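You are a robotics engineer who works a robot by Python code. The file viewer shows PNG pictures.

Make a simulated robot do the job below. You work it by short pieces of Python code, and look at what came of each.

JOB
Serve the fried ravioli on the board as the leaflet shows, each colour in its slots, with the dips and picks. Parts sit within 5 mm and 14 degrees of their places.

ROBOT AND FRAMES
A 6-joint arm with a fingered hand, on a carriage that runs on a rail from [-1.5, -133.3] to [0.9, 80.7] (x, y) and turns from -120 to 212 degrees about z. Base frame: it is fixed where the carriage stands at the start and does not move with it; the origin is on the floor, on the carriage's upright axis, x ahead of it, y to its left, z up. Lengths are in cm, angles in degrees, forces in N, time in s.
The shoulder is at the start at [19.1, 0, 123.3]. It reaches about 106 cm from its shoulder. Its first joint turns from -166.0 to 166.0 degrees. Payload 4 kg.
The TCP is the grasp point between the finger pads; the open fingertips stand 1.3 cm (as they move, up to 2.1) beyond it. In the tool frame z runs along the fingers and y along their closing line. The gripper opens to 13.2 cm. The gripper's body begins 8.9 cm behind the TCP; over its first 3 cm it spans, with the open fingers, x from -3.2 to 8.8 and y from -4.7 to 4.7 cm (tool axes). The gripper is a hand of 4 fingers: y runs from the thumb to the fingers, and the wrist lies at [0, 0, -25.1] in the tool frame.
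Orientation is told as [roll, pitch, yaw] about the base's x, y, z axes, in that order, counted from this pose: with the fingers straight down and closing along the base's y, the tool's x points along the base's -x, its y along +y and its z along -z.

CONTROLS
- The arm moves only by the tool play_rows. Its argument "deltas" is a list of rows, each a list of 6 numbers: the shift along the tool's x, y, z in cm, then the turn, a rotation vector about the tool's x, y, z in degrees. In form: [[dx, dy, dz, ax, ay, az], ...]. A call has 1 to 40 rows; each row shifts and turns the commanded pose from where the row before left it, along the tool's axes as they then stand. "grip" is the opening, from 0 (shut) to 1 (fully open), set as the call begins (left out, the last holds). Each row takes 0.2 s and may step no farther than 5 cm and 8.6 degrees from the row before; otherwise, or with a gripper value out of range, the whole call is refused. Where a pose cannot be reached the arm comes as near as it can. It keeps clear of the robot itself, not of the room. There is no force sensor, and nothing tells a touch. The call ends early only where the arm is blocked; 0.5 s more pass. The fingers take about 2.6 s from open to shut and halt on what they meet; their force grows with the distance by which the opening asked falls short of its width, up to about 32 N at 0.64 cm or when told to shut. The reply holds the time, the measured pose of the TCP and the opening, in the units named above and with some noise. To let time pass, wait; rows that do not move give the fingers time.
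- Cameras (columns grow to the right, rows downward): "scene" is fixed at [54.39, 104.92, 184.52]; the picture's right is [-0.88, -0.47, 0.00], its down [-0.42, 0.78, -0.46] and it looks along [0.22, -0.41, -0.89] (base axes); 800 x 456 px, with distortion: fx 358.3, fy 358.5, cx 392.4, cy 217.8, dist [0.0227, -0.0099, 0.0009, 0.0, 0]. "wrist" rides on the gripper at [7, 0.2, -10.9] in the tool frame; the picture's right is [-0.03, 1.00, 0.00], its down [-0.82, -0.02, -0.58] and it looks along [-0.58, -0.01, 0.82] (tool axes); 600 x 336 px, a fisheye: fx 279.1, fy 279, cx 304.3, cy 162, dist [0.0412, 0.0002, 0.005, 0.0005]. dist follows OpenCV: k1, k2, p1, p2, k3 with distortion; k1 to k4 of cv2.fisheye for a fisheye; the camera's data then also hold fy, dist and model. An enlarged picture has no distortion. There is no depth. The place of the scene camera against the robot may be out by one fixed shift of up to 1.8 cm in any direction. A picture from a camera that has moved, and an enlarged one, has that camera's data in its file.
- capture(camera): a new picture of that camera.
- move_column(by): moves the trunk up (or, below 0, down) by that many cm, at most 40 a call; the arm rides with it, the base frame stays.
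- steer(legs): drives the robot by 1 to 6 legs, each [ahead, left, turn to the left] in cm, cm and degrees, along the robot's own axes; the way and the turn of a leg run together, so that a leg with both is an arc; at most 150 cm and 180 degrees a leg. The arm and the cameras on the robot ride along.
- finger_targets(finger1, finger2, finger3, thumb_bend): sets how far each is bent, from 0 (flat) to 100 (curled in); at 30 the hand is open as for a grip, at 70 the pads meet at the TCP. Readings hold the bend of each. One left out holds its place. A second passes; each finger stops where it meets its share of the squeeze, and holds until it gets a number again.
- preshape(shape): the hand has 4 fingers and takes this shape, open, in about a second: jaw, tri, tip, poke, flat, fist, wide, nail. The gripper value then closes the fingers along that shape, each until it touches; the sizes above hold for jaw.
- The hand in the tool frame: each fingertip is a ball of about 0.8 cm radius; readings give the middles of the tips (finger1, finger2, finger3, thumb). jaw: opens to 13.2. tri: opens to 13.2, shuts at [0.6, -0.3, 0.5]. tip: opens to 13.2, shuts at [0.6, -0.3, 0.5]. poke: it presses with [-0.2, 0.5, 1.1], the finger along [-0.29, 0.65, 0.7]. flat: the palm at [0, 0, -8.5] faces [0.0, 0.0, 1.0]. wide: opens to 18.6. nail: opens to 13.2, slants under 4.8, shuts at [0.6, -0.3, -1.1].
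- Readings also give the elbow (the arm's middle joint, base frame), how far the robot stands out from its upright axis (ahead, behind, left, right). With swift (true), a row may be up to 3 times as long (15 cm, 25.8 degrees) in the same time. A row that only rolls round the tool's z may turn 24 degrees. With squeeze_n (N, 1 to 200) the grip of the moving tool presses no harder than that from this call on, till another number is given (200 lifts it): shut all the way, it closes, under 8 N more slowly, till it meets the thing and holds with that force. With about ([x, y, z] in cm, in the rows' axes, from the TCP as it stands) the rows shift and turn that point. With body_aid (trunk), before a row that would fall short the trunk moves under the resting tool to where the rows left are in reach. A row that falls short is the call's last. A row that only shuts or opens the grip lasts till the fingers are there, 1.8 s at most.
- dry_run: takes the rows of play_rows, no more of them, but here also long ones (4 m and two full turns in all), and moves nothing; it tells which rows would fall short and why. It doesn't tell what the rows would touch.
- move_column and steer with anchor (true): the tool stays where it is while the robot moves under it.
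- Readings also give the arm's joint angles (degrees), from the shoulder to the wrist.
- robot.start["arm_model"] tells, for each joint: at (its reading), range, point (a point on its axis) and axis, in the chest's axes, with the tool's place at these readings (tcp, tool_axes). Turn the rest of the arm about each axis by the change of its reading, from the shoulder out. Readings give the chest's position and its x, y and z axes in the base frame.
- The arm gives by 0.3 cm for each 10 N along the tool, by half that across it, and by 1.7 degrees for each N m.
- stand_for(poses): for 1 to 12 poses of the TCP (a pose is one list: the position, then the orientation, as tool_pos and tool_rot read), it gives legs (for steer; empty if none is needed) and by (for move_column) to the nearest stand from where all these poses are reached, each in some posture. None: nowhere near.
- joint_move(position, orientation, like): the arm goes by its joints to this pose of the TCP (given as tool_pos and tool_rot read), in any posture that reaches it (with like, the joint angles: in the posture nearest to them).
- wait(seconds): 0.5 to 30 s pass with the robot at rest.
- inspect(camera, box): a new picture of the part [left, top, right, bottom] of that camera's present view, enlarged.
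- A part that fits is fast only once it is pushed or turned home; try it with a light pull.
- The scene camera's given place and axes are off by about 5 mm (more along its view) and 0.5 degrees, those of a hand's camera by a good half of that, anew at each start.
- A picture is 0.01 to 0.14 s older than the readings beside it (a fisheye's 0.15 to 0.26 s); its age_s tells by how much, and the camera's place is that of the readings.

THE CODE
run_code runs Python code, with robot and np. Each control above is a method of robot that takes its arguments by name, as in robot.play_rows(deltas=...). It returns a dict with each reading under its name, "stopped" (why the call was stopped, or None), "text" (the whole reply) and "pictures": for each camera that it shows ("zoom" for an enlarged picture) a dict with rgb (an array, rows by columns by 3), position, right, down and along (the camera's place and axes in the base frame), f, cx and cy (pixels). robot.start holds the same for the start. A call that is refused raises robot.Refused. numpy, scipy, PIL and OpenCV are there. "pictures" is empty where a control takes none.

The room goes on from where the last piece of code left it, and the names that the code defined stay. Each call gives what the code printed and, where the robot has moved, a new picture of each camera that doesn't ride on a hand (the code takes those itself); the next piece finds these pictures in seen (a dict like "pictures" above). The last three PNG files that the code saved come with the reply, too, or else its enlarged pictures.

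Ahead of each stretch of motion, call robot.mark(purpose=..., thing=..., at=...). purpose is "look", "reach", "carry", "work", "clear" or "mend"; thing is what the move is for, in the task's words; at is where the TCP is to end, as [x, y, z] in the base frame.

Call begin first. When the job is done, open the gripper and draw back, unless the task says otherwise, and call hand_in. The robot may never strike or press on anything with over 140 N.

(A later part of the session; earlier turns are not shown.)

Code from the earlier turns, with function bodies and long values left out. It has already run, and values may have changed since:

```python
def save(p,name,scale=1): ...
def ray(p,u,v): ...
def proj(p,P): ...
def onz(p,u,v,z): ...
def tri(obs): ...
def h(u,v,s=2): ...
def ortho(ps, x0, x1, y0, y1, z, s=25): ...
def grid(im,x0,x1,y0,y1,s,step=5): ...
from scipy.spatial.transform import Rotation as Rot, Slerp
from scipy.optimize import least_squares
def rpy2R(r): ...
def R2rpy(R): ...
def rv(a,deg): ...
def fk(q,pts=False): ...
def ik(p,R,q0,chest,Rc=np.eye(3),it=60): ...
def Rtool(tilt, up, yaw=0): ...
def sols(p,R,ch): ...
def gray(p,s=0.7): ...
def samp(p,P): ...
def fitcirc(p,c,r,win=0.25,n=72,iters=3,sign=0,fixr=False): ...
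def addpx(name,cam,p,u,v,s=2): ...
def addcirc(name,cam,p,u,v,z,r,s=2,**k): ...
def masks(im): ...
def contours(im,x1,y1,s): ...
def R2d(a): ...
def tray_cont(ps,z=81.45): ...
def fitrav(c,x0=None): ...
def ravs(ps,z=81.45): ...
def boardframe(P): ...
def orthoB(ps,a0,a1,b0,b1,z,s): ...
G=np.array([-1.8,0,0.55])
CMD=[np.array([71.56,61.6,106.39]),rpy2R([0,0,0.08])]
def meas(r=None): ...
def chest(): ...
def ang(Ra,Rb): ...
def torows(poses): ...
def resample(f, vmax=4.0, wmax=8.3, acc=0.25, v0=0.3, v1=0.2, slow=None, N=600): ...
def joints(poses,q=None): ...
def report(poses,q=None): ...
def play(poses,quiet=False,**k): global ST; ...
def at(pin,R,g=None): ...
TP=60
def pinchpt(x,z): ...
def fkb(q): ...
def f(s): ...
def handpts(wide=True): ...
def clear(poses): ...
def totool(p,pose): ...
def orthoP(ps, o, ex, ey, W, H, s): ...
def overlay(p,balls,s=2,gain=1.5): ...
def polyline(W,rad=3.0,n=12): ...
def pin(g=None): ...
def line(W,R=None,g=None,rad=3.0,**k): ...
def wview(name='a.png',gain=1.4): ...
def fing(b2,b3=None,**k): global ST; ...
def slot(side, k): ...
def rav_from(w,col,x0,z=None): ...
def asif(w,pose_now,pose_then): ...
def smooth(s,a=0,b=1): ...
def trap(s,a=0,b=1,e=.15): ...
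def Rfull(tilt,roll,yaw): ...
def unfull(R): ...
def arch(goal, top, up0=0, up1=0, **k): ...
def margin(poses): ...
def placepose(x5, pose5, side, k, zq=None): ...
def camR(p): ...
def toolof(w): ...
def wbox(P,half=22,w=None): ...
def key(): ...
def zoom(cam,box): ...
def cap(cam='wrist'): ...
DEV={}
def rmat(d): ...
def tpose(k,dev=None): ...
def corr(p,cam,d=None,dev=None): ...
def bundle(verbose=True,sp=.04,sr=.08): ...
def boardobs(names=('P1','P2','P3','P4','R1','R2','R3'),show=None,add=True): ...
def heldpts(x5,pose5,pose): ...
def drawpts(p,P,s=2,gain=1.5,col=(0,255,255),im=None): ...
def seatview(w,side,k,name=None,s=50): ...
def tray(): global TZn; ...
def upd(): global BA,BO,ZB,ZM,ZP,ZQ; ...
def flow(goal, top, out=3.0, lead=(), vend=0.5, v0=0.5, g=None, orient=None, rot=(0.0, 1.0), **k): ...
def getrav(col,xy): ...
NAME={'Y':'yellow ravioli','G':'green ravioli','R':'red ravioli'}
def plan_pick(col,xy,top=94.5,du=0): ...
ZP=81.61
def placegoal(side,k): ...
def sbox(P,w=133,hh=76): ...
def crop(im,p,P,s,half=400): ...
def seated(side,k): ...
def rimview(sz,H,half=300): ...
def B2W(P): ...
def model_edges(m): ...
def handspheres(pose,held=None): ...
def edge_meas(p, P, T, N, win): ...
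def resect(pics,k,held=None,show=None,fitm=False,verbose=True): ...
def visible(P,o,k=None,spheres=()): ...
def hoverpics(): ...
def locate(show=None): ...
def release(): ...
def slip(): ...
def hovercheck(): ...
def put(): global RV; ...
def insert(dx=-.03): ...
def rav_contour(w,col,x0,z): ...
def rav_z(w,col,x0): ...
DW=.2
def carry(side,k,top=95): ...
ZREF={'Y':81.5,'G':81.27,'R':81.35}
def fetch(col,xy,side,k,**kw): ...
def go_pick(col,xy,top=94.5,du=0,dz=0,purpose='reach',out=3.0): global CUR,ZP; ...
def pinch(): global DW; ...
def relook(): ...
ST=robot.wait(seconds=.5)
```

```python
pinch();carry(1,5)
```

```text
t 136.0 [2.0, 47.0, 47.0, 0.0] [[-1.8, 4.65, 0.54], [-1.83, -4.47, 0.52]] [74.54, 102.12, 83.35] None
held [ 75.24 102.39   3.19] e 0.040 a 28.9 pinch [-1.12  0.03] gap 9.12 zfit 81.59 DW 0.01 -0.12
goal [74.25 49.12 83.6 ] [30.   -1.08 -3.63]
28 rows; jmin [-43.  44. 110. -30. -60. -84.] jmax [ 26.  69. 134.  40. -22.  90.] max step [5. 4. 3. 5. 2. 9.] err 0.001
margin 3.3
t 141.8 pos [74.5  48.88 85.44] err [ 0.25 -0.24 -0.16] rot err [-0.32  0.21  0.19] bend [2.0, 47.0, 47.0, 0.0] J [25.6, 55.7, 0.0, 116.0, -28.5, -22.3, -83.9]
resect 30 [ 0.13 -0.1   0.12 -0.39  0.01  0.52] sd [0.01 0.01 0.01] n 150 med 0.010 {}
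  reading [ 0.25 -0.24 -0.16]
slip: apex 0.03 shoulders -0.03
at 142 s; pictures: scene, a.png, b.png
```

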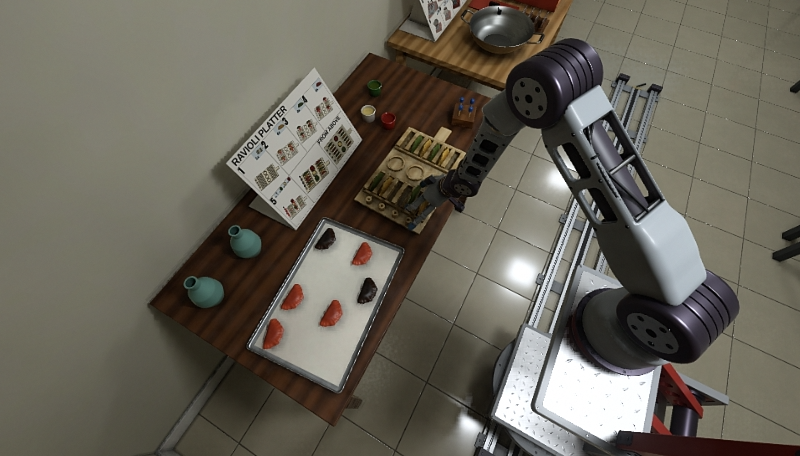

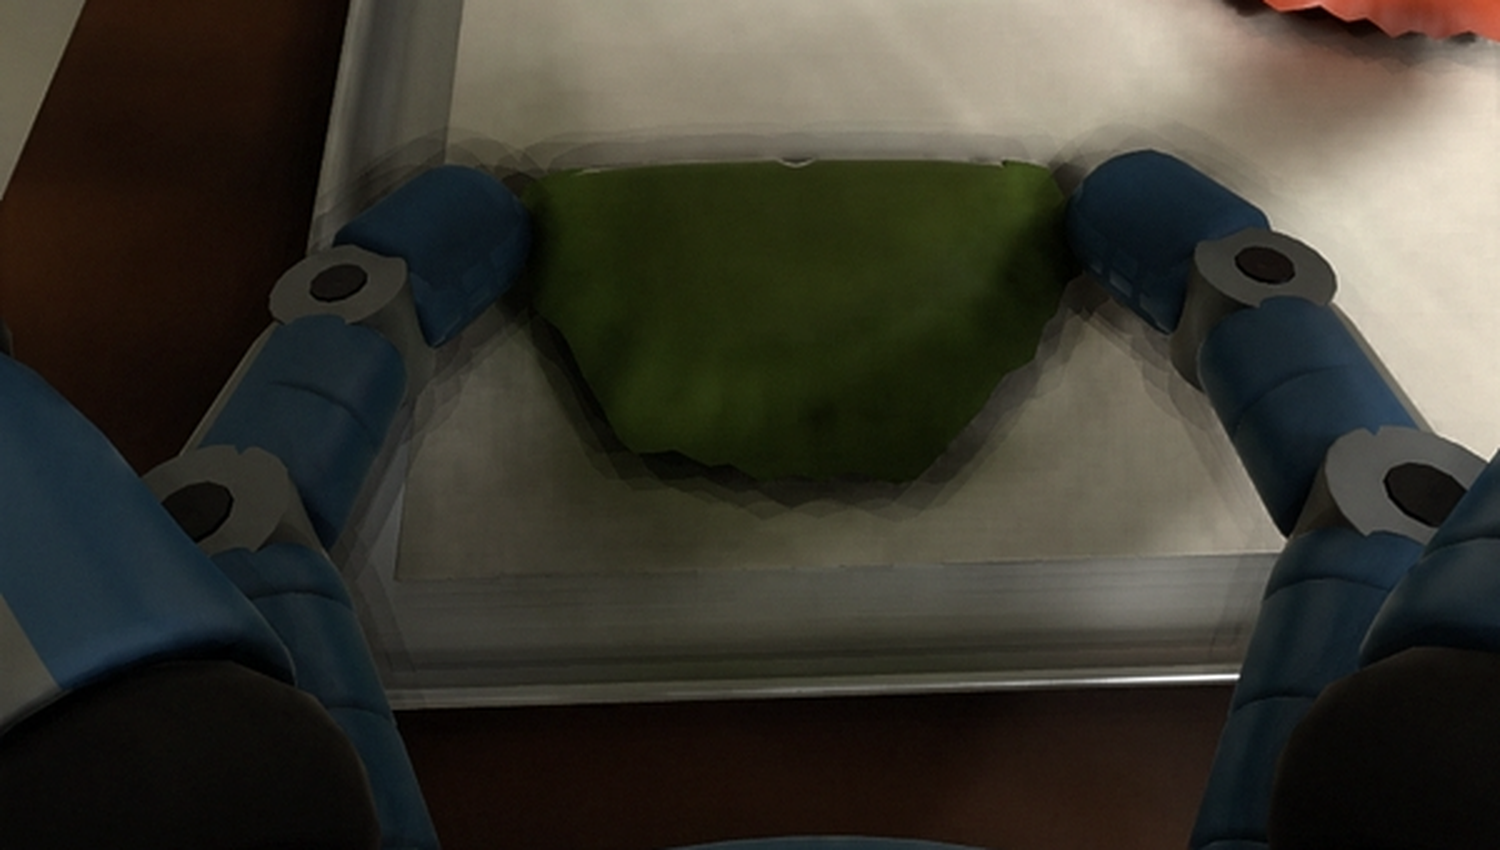

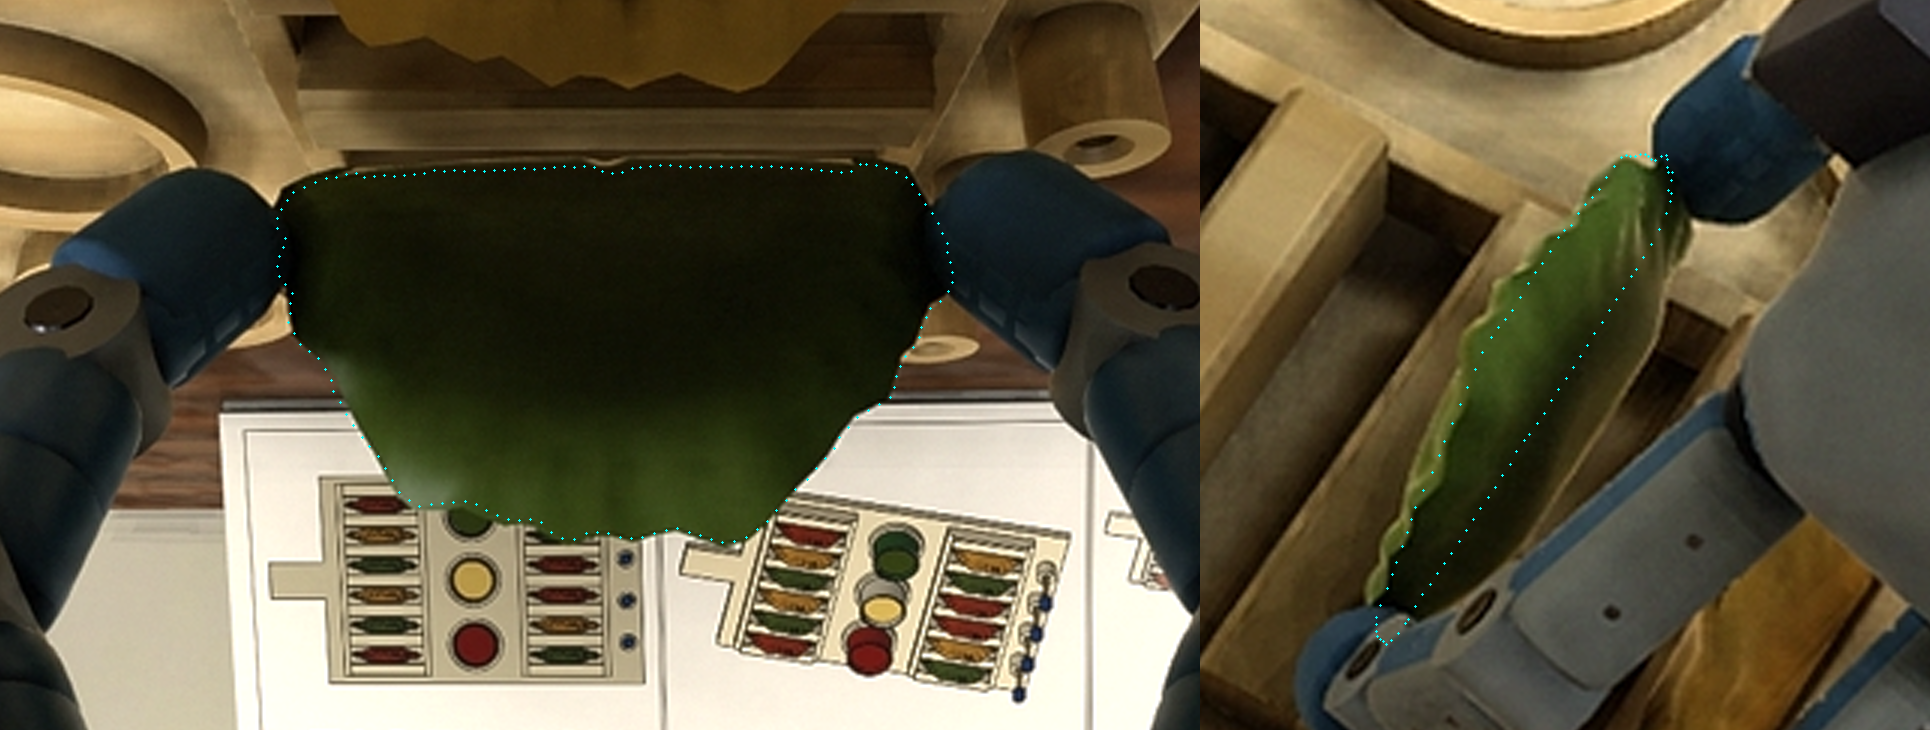

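```python
def locate(show=None):
    H=heldpts(CUR['x5'],CUR['pose5'],(CMD[0],CMD[1]));k=key();d=resect(hoverpics(),k,H,show=show)[0];rd=meas()[0]-CMD[0]
    print('  reading',rd)
    if d[2]-rd[2]>.15: d[2]=rd[2]+.07;d[:2]=.5*(d[:2]+rd[:2]-[.07,-.07])   # picture older than the stop
    DEV[k]=d;return d
locate();DW=.05;put()
```

```text
resect 30 [ 0.13 -0.1   0.12 -0.39  0.02  0.52] sd [0.01 0.01 0.01] n 155 med 0.011 {}
  reading [ 0.25 -0.24 -0.16]
shift [-0.31  0.1  -1.95]
t 143.1 pos [74.14 48.91 83.61] err [ 0.2  -0.32 -0.04] rot err [-0.33  0.01  0.09] bend [2.0, 47.0, 47.0, 0.0] J [25.6, 58.1, 0.0, 115.5, -26.5, -24.2, -86.1]
resect 31 [ 0.09 -0.19 -0.07 -0.39  0.01  0.36] sd [0.02 0.01 0.01] n 121 med 0.009 {}
  reading [ 0.2  -0.32 -0.04]
  off the aim [-0.1  -0.1  -0.02]
slip: apex 0.07 shoulders 0.00
t 144.0 [2.0, 43.0, 44.0, 0.0] [[-1.83, 5.26, 0.4], [-1.82, -5.24, 0.49]] [74.25, 49.04, 83.5] None
resect 31 [ 0.06 -0.2  -0.19 -0.38  0.07  0.37] sd [0.02 0.01 0.01] n 118 med 0.009 {}
moved on release [-0.03 -0.   -0.12]
R [83.95 73.05  3.49] 29.2 0.013
R [82.34 92.67  1.12] 29.2 0.015
R [94.73 94.1   2.89] 28.9 0.031
R [ 93.49 105.5   21.17] 28.6 0.031
at 144 s; pictures: scene, a.png
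```

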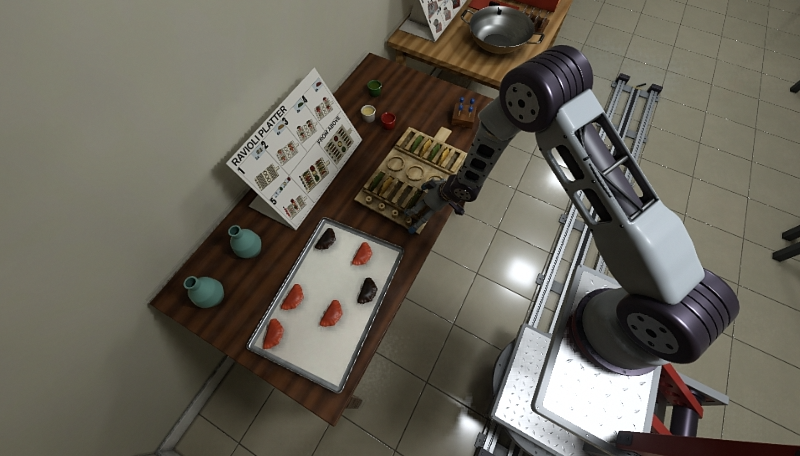

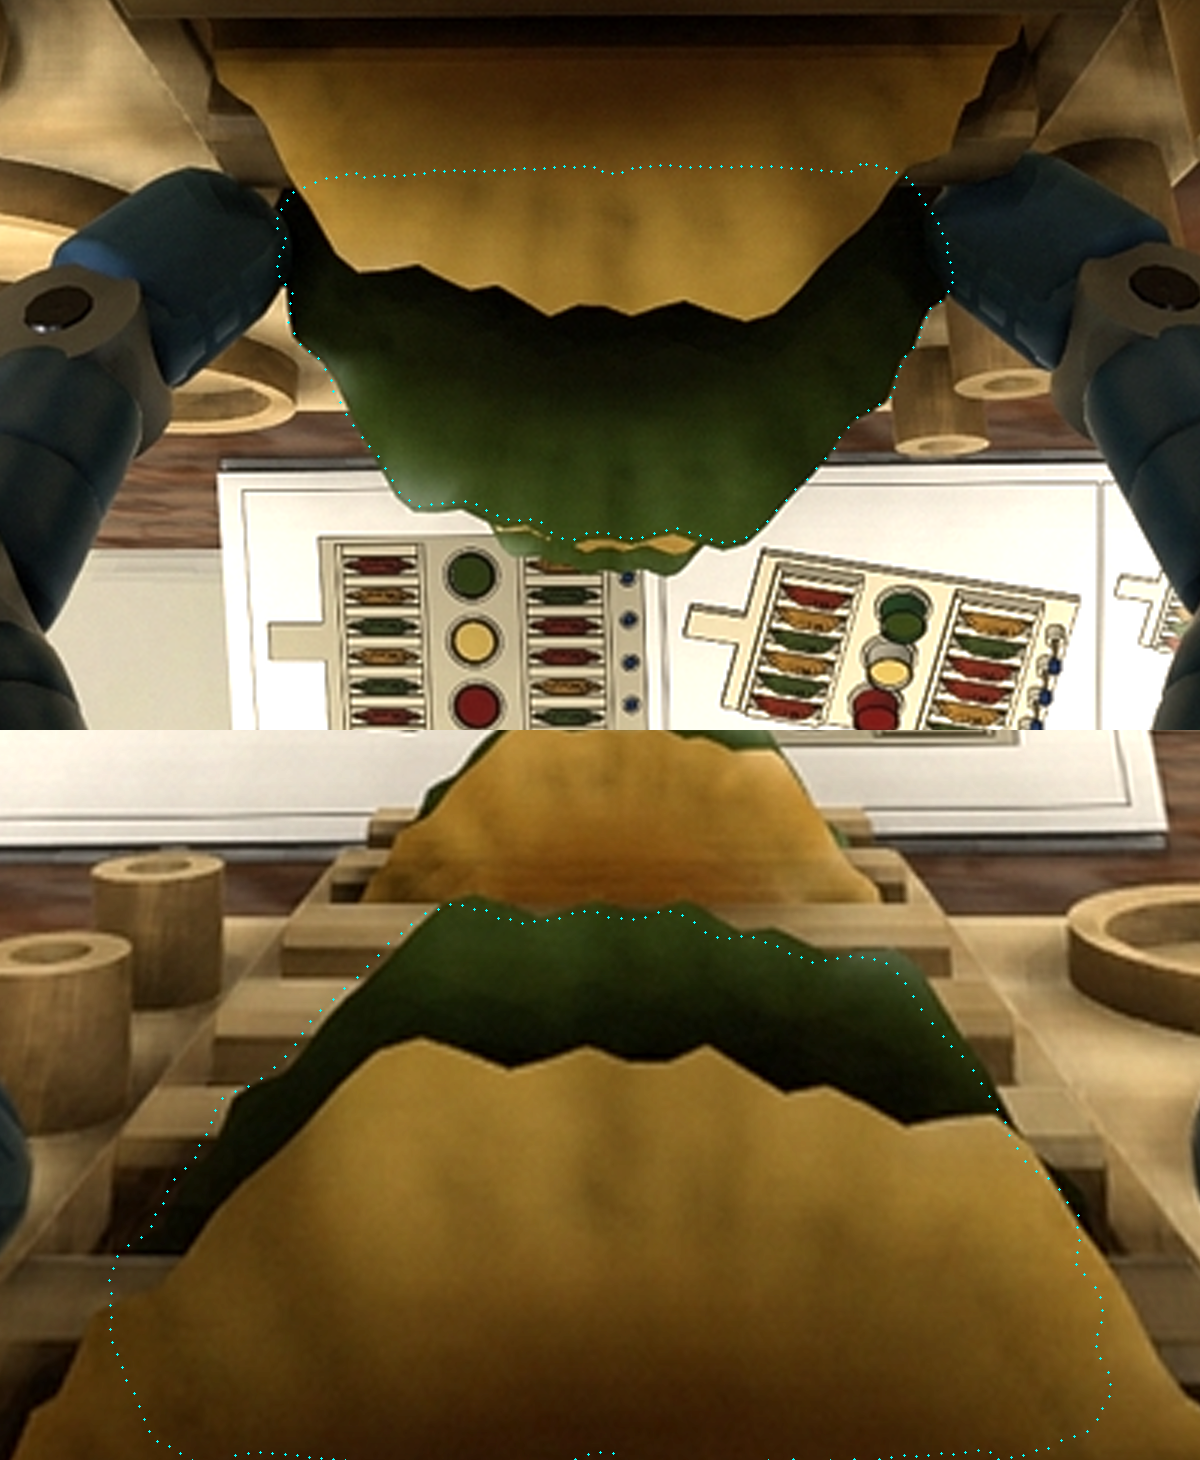

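```python
def drift():
    F=np.array(ST['fingertips']);A=[];B=[]
    for off in ([0,0,5],[0,50,8],[0,-25,8],[14,20,10],[-12,20,25],[3,45,28],[8,-15,27]):
        p=CMD[0]+off;d=robot.dry_run(deltas=torows([(p,CMD[1])]))
        k=[k for k in d if k.startswith('fingertips')]
        if not k or 'every row is in reach' not in d['text']: print(off,d['text'][:100]);continue
        v=d[k[0]];v=np.array(eval(v) if isinstance(v,str) else v);A.append(F@CMD[1].T+p);B.append(v)
    A=np.vstack(A)-CMD[0];B=np.vstack(B)-CMD[0]
    s=least_squares(lambda x:(A@rmat(x[3:]).T+x[:3]-B).ravel(),np.zeros(6));print('commanded minus mine',s.x,'rms',s.fun.std().round(3));return s.x
dr=drift();print('reading',meas()[0]-CMD[0],np.degrees(Rot.from_matrix(meas()[1]@CMD[1].T).as_rotvec()),'resect',DEV[key()])
```

```text
[-12, 20, 25] would fall short: row 1 (row 1: joint 3 at its end (1 is at the shoulder); short by 2.5 cm and 0.0 d
[3, 45, 28] would fall short: row 1 (row 1: joint 6 at its end (1 is at the shoulder); short by 8.6 cm and 1.0 d
commanded minus mine [ 0.14 -0.16 -0.11 -0.28  0.15  0.28] rms 0.051
reading [ 0.31 -0.19 -0.15] [-0.41  0.21  0.14] resect [ 0.06 -0.2  -0.19 -0.38  0.07  0.37]
at 144 s; pictures: scene
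```

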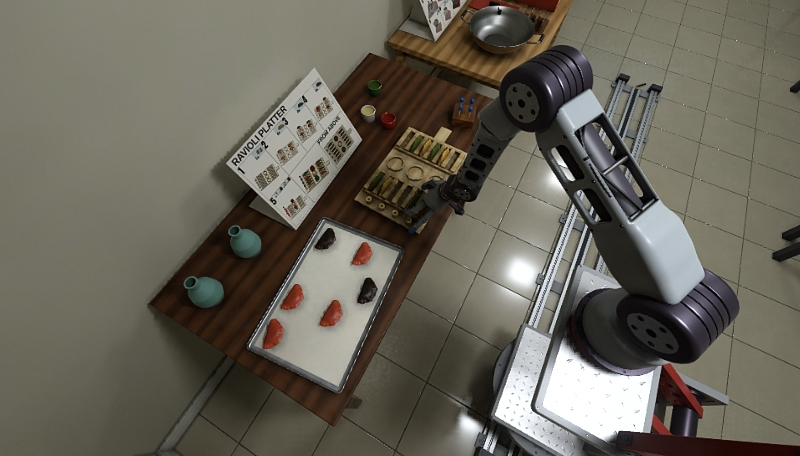

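```python
OFF=np.array([.09,-.07,-.04,0,.08,-.1])
def drift(offs=([0,0,5],[0,40,8],[0,-22,8],[10,20,10],[-5,20,12],[3,30,18],[6,-12,20])):
    F=np.array(ST['fingertips']);A=[];B=[]
    for off in offs:
        p=CMD[0]+off;d=robot.dry_run(deltas=torows([(p,CMD[1])]));k=[k for k in d if k.startswith('fingertips')]
        if not k or 'every row is in reach' not in d['text']: continue
        v=d[k[0]];v=np.array(eval(v) if isinstance(v,str) else v);A.append(F@CMD[1].T+p);B.append(v)
    A=np.vstack(A)-CMD[0];B=np.vstack(B)-CMD[0]
    s=least_squares(lambda x:(A@rmat(x[3:]).T+x[:3]-B).ravel(),np.zeros(6));return s.x
def sync(use_dev=True,**k):
    a=drift(**k)-OFF;d=.6*a+.4*DEV[key()] if use_dev else a;print('sync',a,DEV.get(key()),'->',d)
    CMD[:]=[CMD[0]+d[:3],rmat(d[3:])@CMD[1]]
def check_pick():
    global ST
    ST=robot.wait(seconds=.5);d=relook();return d
sync()
go_pick('R',[94.7,94.1])
```

```text
sync [ 0.01 -0.09 -0.07 -0.27  0.19  0.4 ] [ 0.06 -0.2  -0.19 -0.38  0.07  0.37] -> [ 0.03 -0.13 -0.12 -0.31  0.14  0.38]
29 rows; jmin [-24.  46.  87. -29. -45. -86.] jmax [ 26.  75. 124.  28. -22.  82.] max step [4. 3. 3. 4. 2. 9.] err 0.0
t 150.1 pos [94.52 93.95 83.52] err [ 0.29 -0.13  0.03] rot err [-0.19 -0.11 -0.24] bend [2.0, 44.0, 44.0, 0.0] J [-23.5, 74.8, 0.0, 86.8, 26.8, -43.2, 80.4]
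planned [94.73 94.1   2.89] seen [94.81 94.17  2.93] e 0.022 a 28.7 pinch in ravioli frame [-1.   -0.07] pinch height read 81.69, by picture 81.79
at 150 s; pictures: scene, a.png
```

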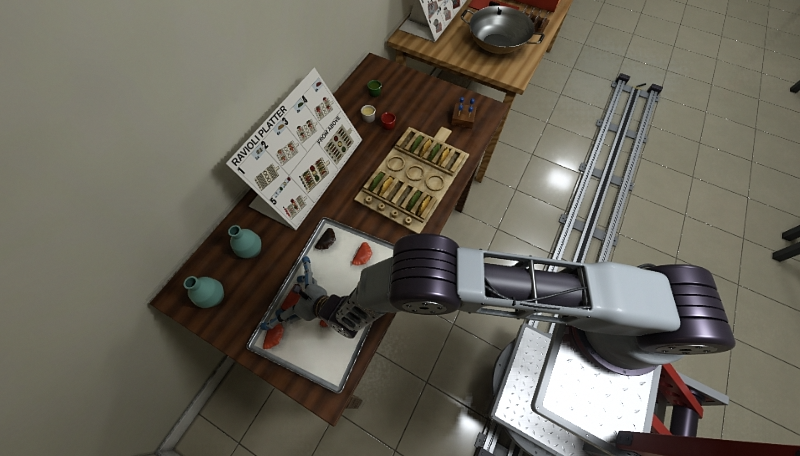

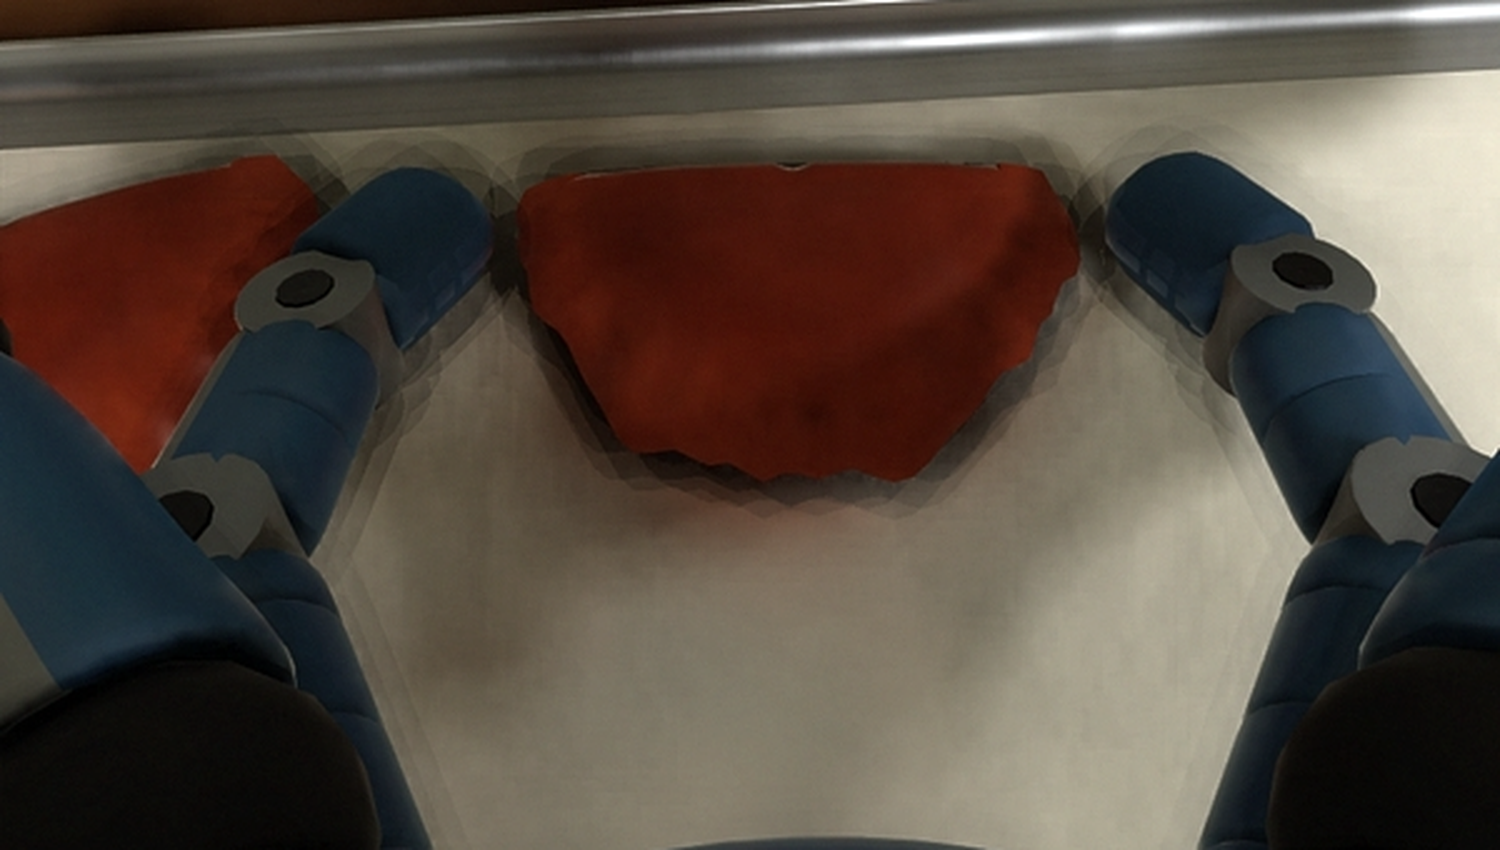

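```python
ZREF['R']=81.3
pinch();carry(-1,1)
```

```text
t 151.0 [2.0, 47.0, 47.0, 0.0] [[-1.83, 4.58, 0.52], [-1.84, -4.66, 0.5]] [94.47, 93.96, 83.53] None
held [94.53 94.11  2.51] e 0.023 a 27.9 pinch [-0.72 -0.03] gap 9.24 zfit 81.24 DW 0.28 0.31
goal [87.54 27.63 83.6 ] [30.   -0.76 -3.35]
28 rows; jmin [ -24.   52.   68. -133.  -43.    4.] jmax [ 37.  74. 106.  27. -16.  81.] max step [ 4.  4.  4. 15.  2.  9.] err 0.001
margin 2.4
t 156.8 pos [87.53 27.63 85.76] err [-0.01 -0.    0.16] rot err [ 0.13  0.09 -0.06] bend [2.0, 51.0, 51.0, 0.0] J [37.0, 71.0, 0.0, 68.2, -132.3, -21.9, 14.0]
resect 33 [0.04 0.26 0.21 0.09 0.04 0.07] sd [0.02 0.01 0.01] n 94 med 0.008 {}
  reading [-0.01 -0.    0.16]
slip: apex -0.47 shoulders -0.28
at 157 s; pictures: scene, a.png, b.png
```

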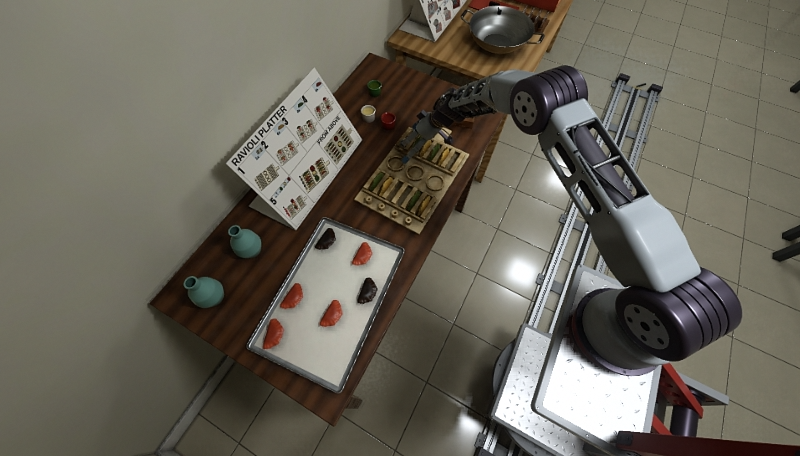

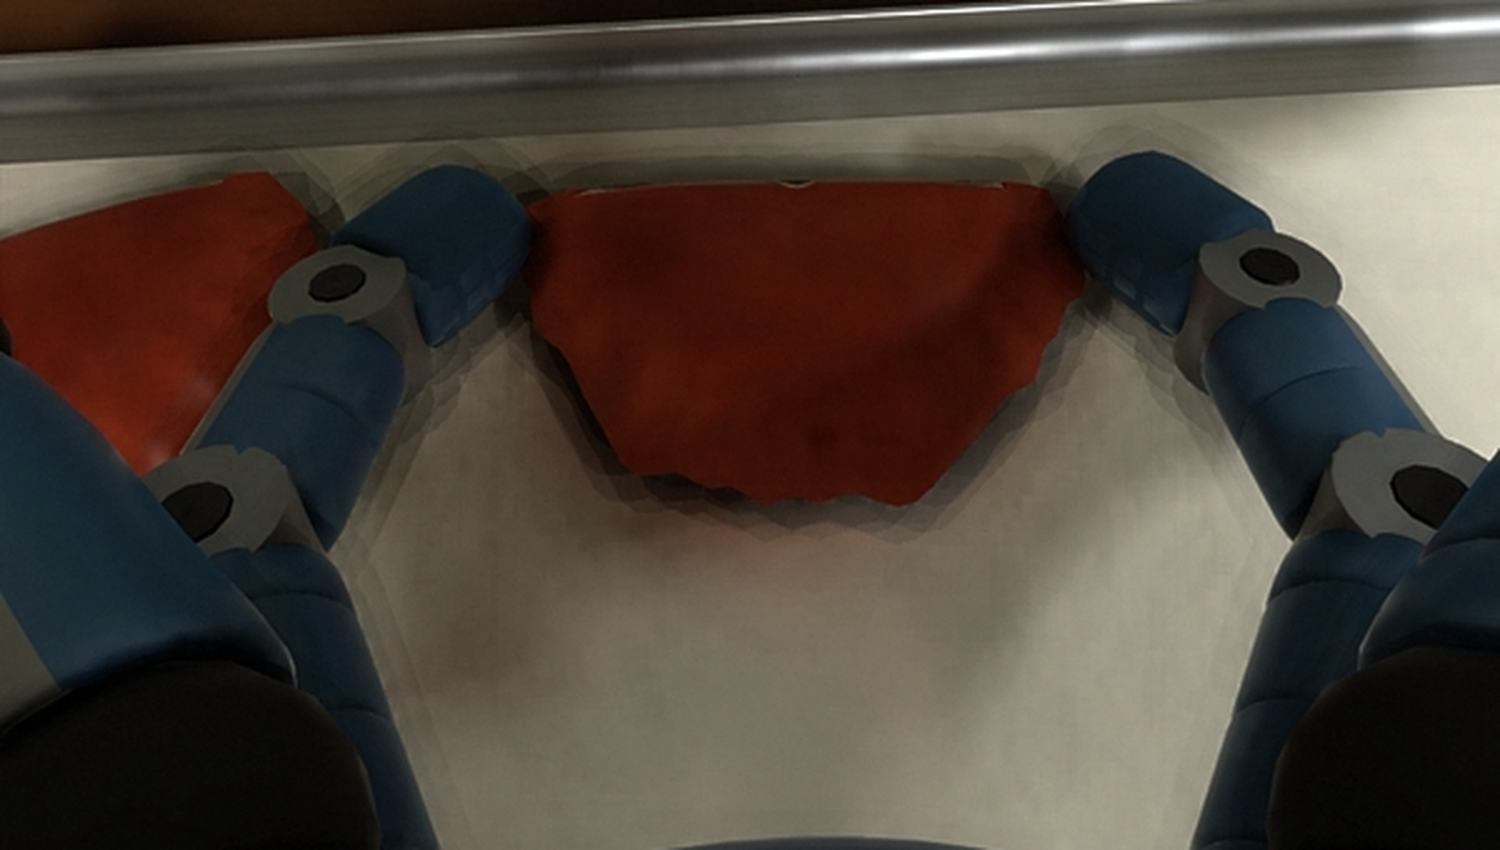

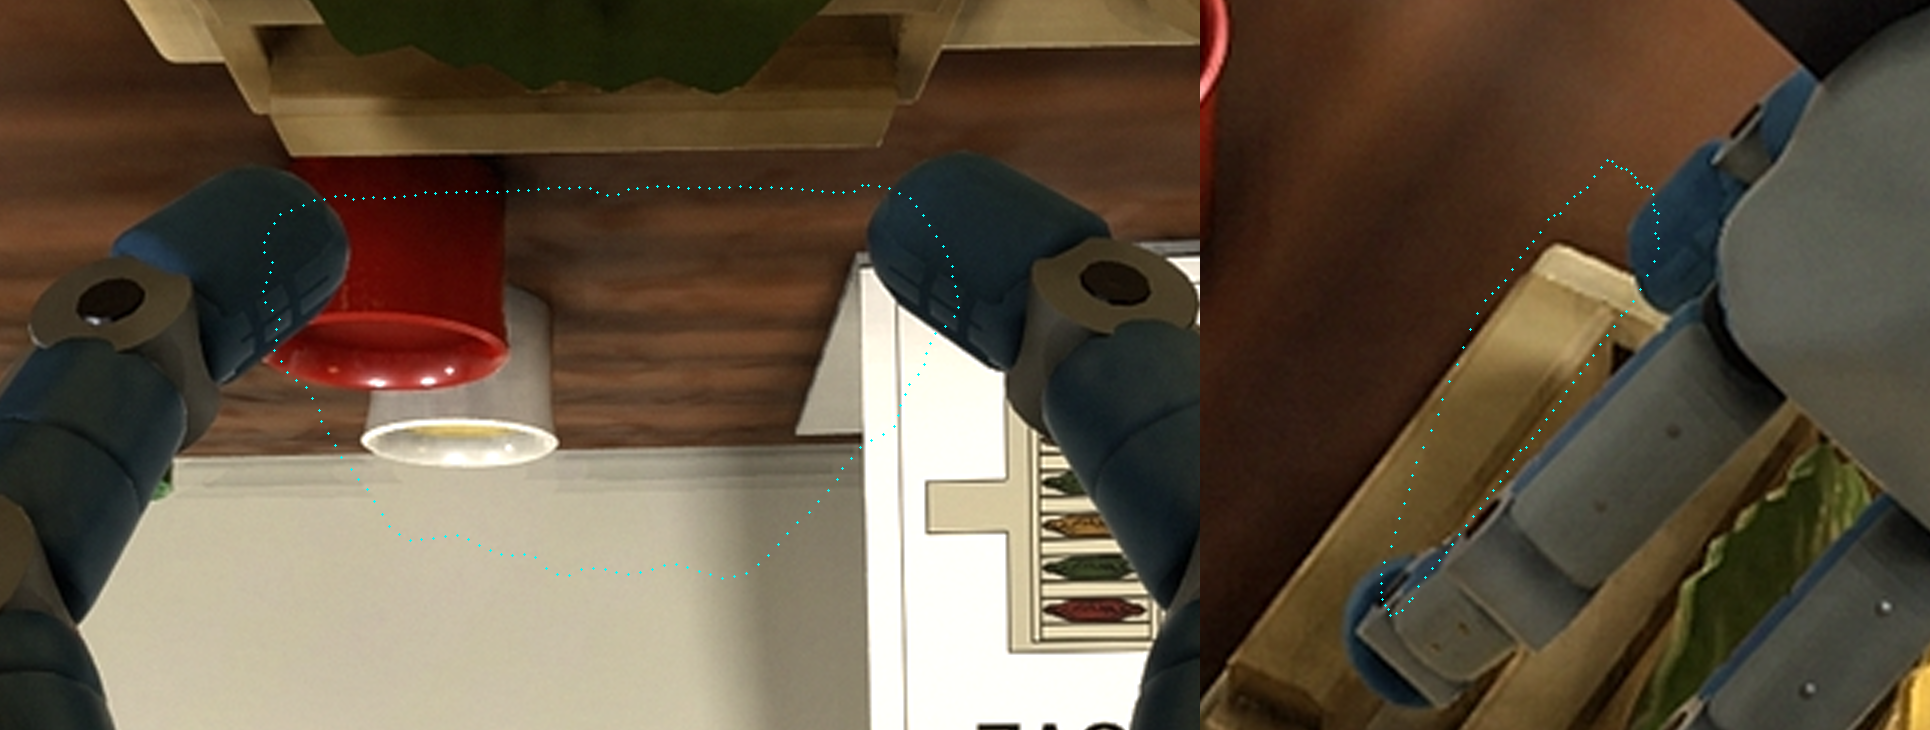

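```python
RV=tray()
robot.mark(purpose='mend',thing='red ravioli',at=[94.2,94,83.4])
fing(44.3)
DEV[key()]=resect(hoverpics(),key())[0];sync()
VP=1.05
def go_pick(col,xy,top=94.5,du=0,dz=0,purpose='reach',out=3.0):
    global CUR,ST
    x=getrav(col,xy);R=Rtool(TP,1,x[2]);fw=np.r_[R2d(x[2])@[1,0],0];P=pinchpt(x,81.6+dz)+du*np.r_[R2d(x[2])@[0,1],0]
    path=flow(at(P,R),top,out=out,lead=[-1.5*fw+[0,0,3.5],-1.5*fw+[0,0,.2]],vend=.45);Q=report(path)
    m=margin(path);assert m[2:-6].min()>.8,m
    assert Q[:,7].max()<.05 and np.abs(np.diff(Q[:,:7],axis=0)).max()<20 and abs(Q[:,4]).max()<160
    robot.mark(purpose=purpose,thing=NAME[col],at=list(np.round(path[-1][0],1)))
    play(path);CUR=dict(col=col,x=x);ST=robot.wait(seconds=.5);d=relook();CUR['d']=d
    print('pinch height read %.2f'%(meas()[0]+meas()[1]@G)[2])
go_pick('R',[94.7,94.1],purpose='mend',out=1.5)
```

```text
R [83.95 73.05  3.5 ] 29.2 0.014
R [82.34 92.67  1.07] 29.2 0.015
R [95.   93.86  0.2 ] 28.8 0.034
R [ 93.49 105.5   21.16] 28.6 0.030
t 157.7 [2.0, 44.0, 44.0, 0.0] [[-1.84, 4.97, 0.43], [-1.77, -5.04, 0.53]] [87.53, 27.63, 85.76] None
resect 33 [-0.05  0.22  0.05  0.08  0.   -0.02] sd [0.02 0.01 0.01] n 92 med 0.006 {}
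sync [-0.05  0.09  0.1  -0.01 -0.03 -0.  ] [-0.05  0.22  0.05  0.08  0.   -0.02] -> [-0.05  0.14  0.08  0.03 -0.02 -0.01]
29 rows; jmin [ -25.   52.   69. -133.  -45.    0.] jmax [ 37.  75. 107.  31. -16.  80.] max step [ 4.  3.  4. 15.  2.  8.] err 0.001
t 163.8 pos [94.41 93.65 83.44] err [ 0.04 -0.21  0.01] rot err [-0.   0.1 -0.2] bend [2.0, 44.0, 44.0, 0.0] J [-24.2, 75.1, 0.0, 85.8, 31.4, -43.0, 78.6]
seen [94.81 93.84  0.04] [94.84 93.83 -0.03 81.33] e 0.023 pinch [-0.86  0.02] with height [-0.89  0.03] reading [ 0.05 -0.22  0.05]
pinch height read 81.65
at 164 s; pictures: scene, a.png
```

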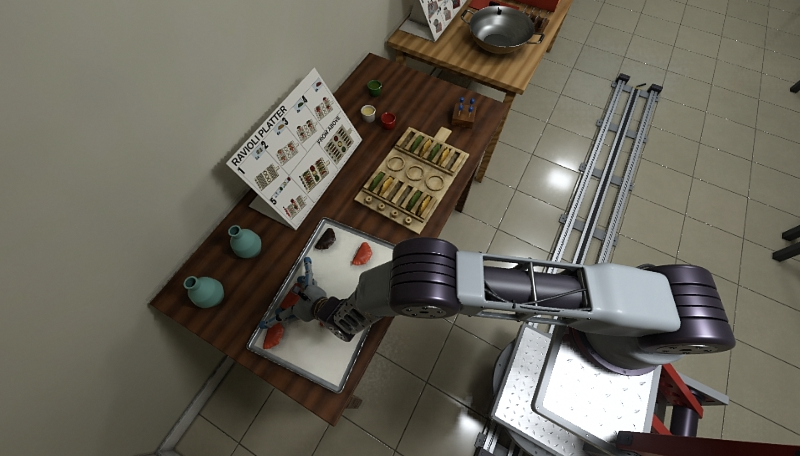

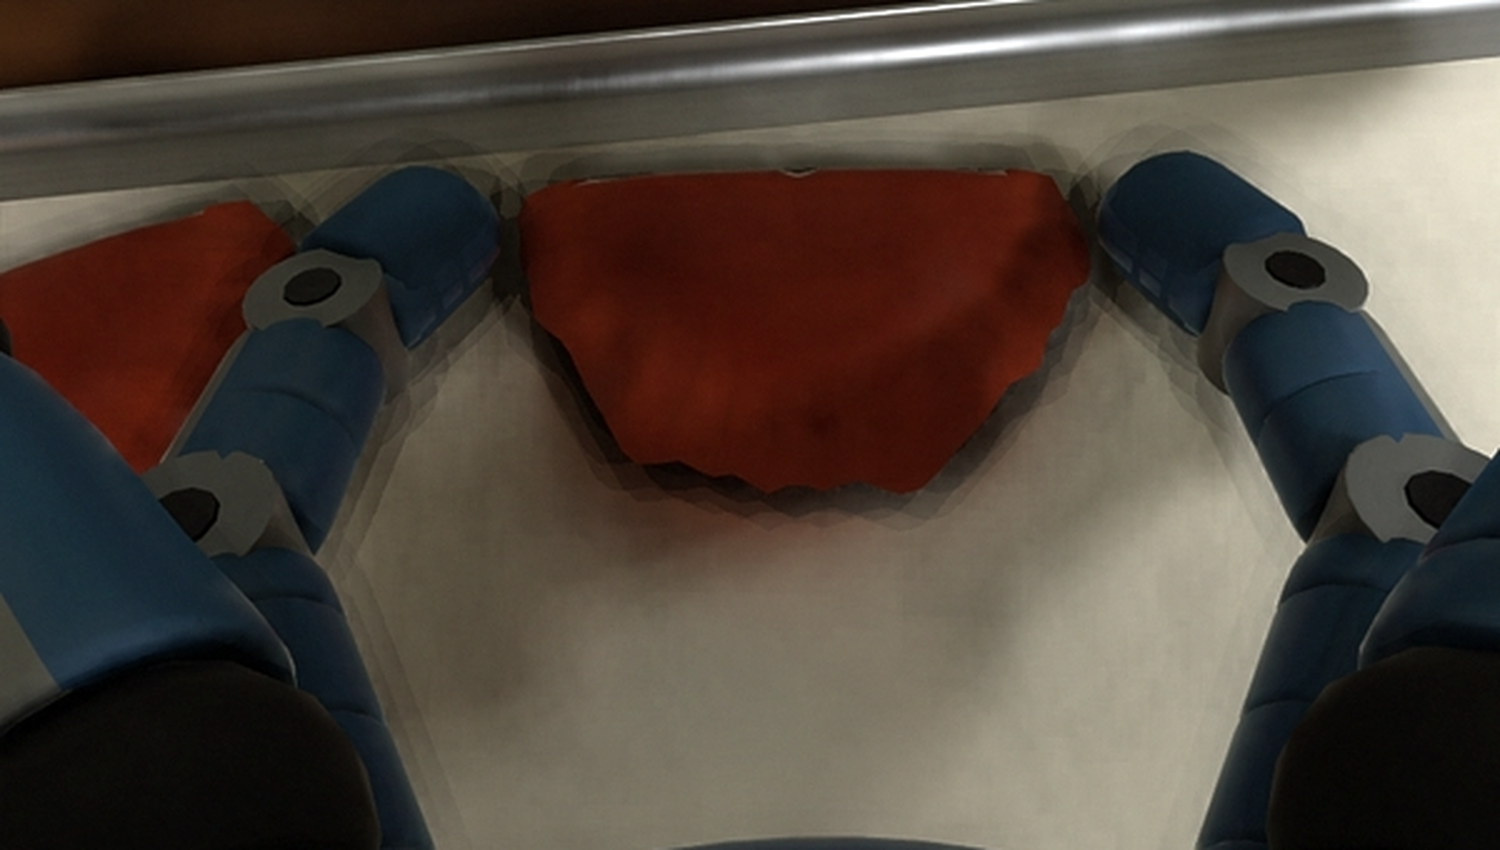

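```python
def nudge(v): play([(CMD[0]+v,CMD[1].copy())])
def lift():
    goal=placegoal(CUR['side'],CUR['k']);robot.mark(purpose='carry',thing=NAME[CUR['col']],at=list(np.round(goal[0],1)))
    play(line([pin()+[0,0,2.2]],vmax=1.0,v0=.5,v1=.9));s=slip();wview('c.png')
    assert max(ST['bend'][1:3])<=48 and s<.16
def carry(side,k,top=95):
    CUR.update(side=side,k=k);lift();goal=placegoal(side,k);print('goal',goal[0],unfull(goal[1]))
    path=flow((goal[0]+[0,0,2.0],goal[1]),top,out=.5,lead=[[0,0,1.5]],vend=.6,v0=1.2)
    Q=report(path);m=margin(path);print('margin',m[3:-4].min().round(1));assert m[3:-4].min()>.8
    assert Q[:,7].max()<.05 and np.abs(np.diff(Q[:,:7],axis=0)).max()<22 and abs(Q[:,4]).max()<160
    play(path);hovercheck()
nudge([-.1,0,-.1]);pinch();carry(-1,1)
```

```text
t 164.8 pos [94.49 93.69 83.38] err [ 0.22 -0.17  0.05] rot err [-0.   0.1 -0.2] bend [2.0, 44.0, 44.0, 0.0] J [-24.2, 75.2, 0.0, 85.9, 31.3, -43.2, 78.8]
t 165.7 [2.0, 47.0, 47.0, 0.0] [[-1.72, 4.57, 0.45], [-1.81, -4.64, 0.63]] [94.49, 93.68, 83.38] None
held [94.81 93.9   0.17] e 0.037 a 28.6 pinch [-0.96 -0.03] gap 9.21 zfit 81.38 DW 0.14 0.32
t 166.7 pos [94.47 93.76 85.61] err [ 0.2  -0.1   0.08] rot err [-0.   0.1 -0.3] bend [2.0, 47.0, 47.0, 0.0] J [-24.2, 72.4, 0.0, 88.0, 31.6, -42.5, 78.3]
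slip: apex -0.03 shoulders -0.05
goal [87.75 27.63 83.6 ] [30.   -0.05 -2.74]
26 rows; jmin [ -24.   52.   67. -134.  -42.    3.] jmax [ 37.  71. 106.  32. -16.  77.] max step [ 4.  3.  4. 15.  2.  8.] err 0.001
margin 2.5
t 172.3 pos [87.9  27.55 85.56] err [ 0.15 -0.08 -0.04] rot err [-0.07 -0.2  -0.26] bend [2.0, 47.0, 47.0, 0.0] J [36.9, 71.6, 0.0, 67.2, -132.4, -22.2, 14.5]
resect 37 [ 0.18  0.11  0.18 -0.18 -0.16 -0.07] sd [0.02 0.01 0.02] n 89 med 0.007 {}
  reading [ 0.15 -0.08 -0.04]
slip: apex -0.08 shoulders -0.08
at 172 s; pictures: scene, a.png, c.png, b.png
```

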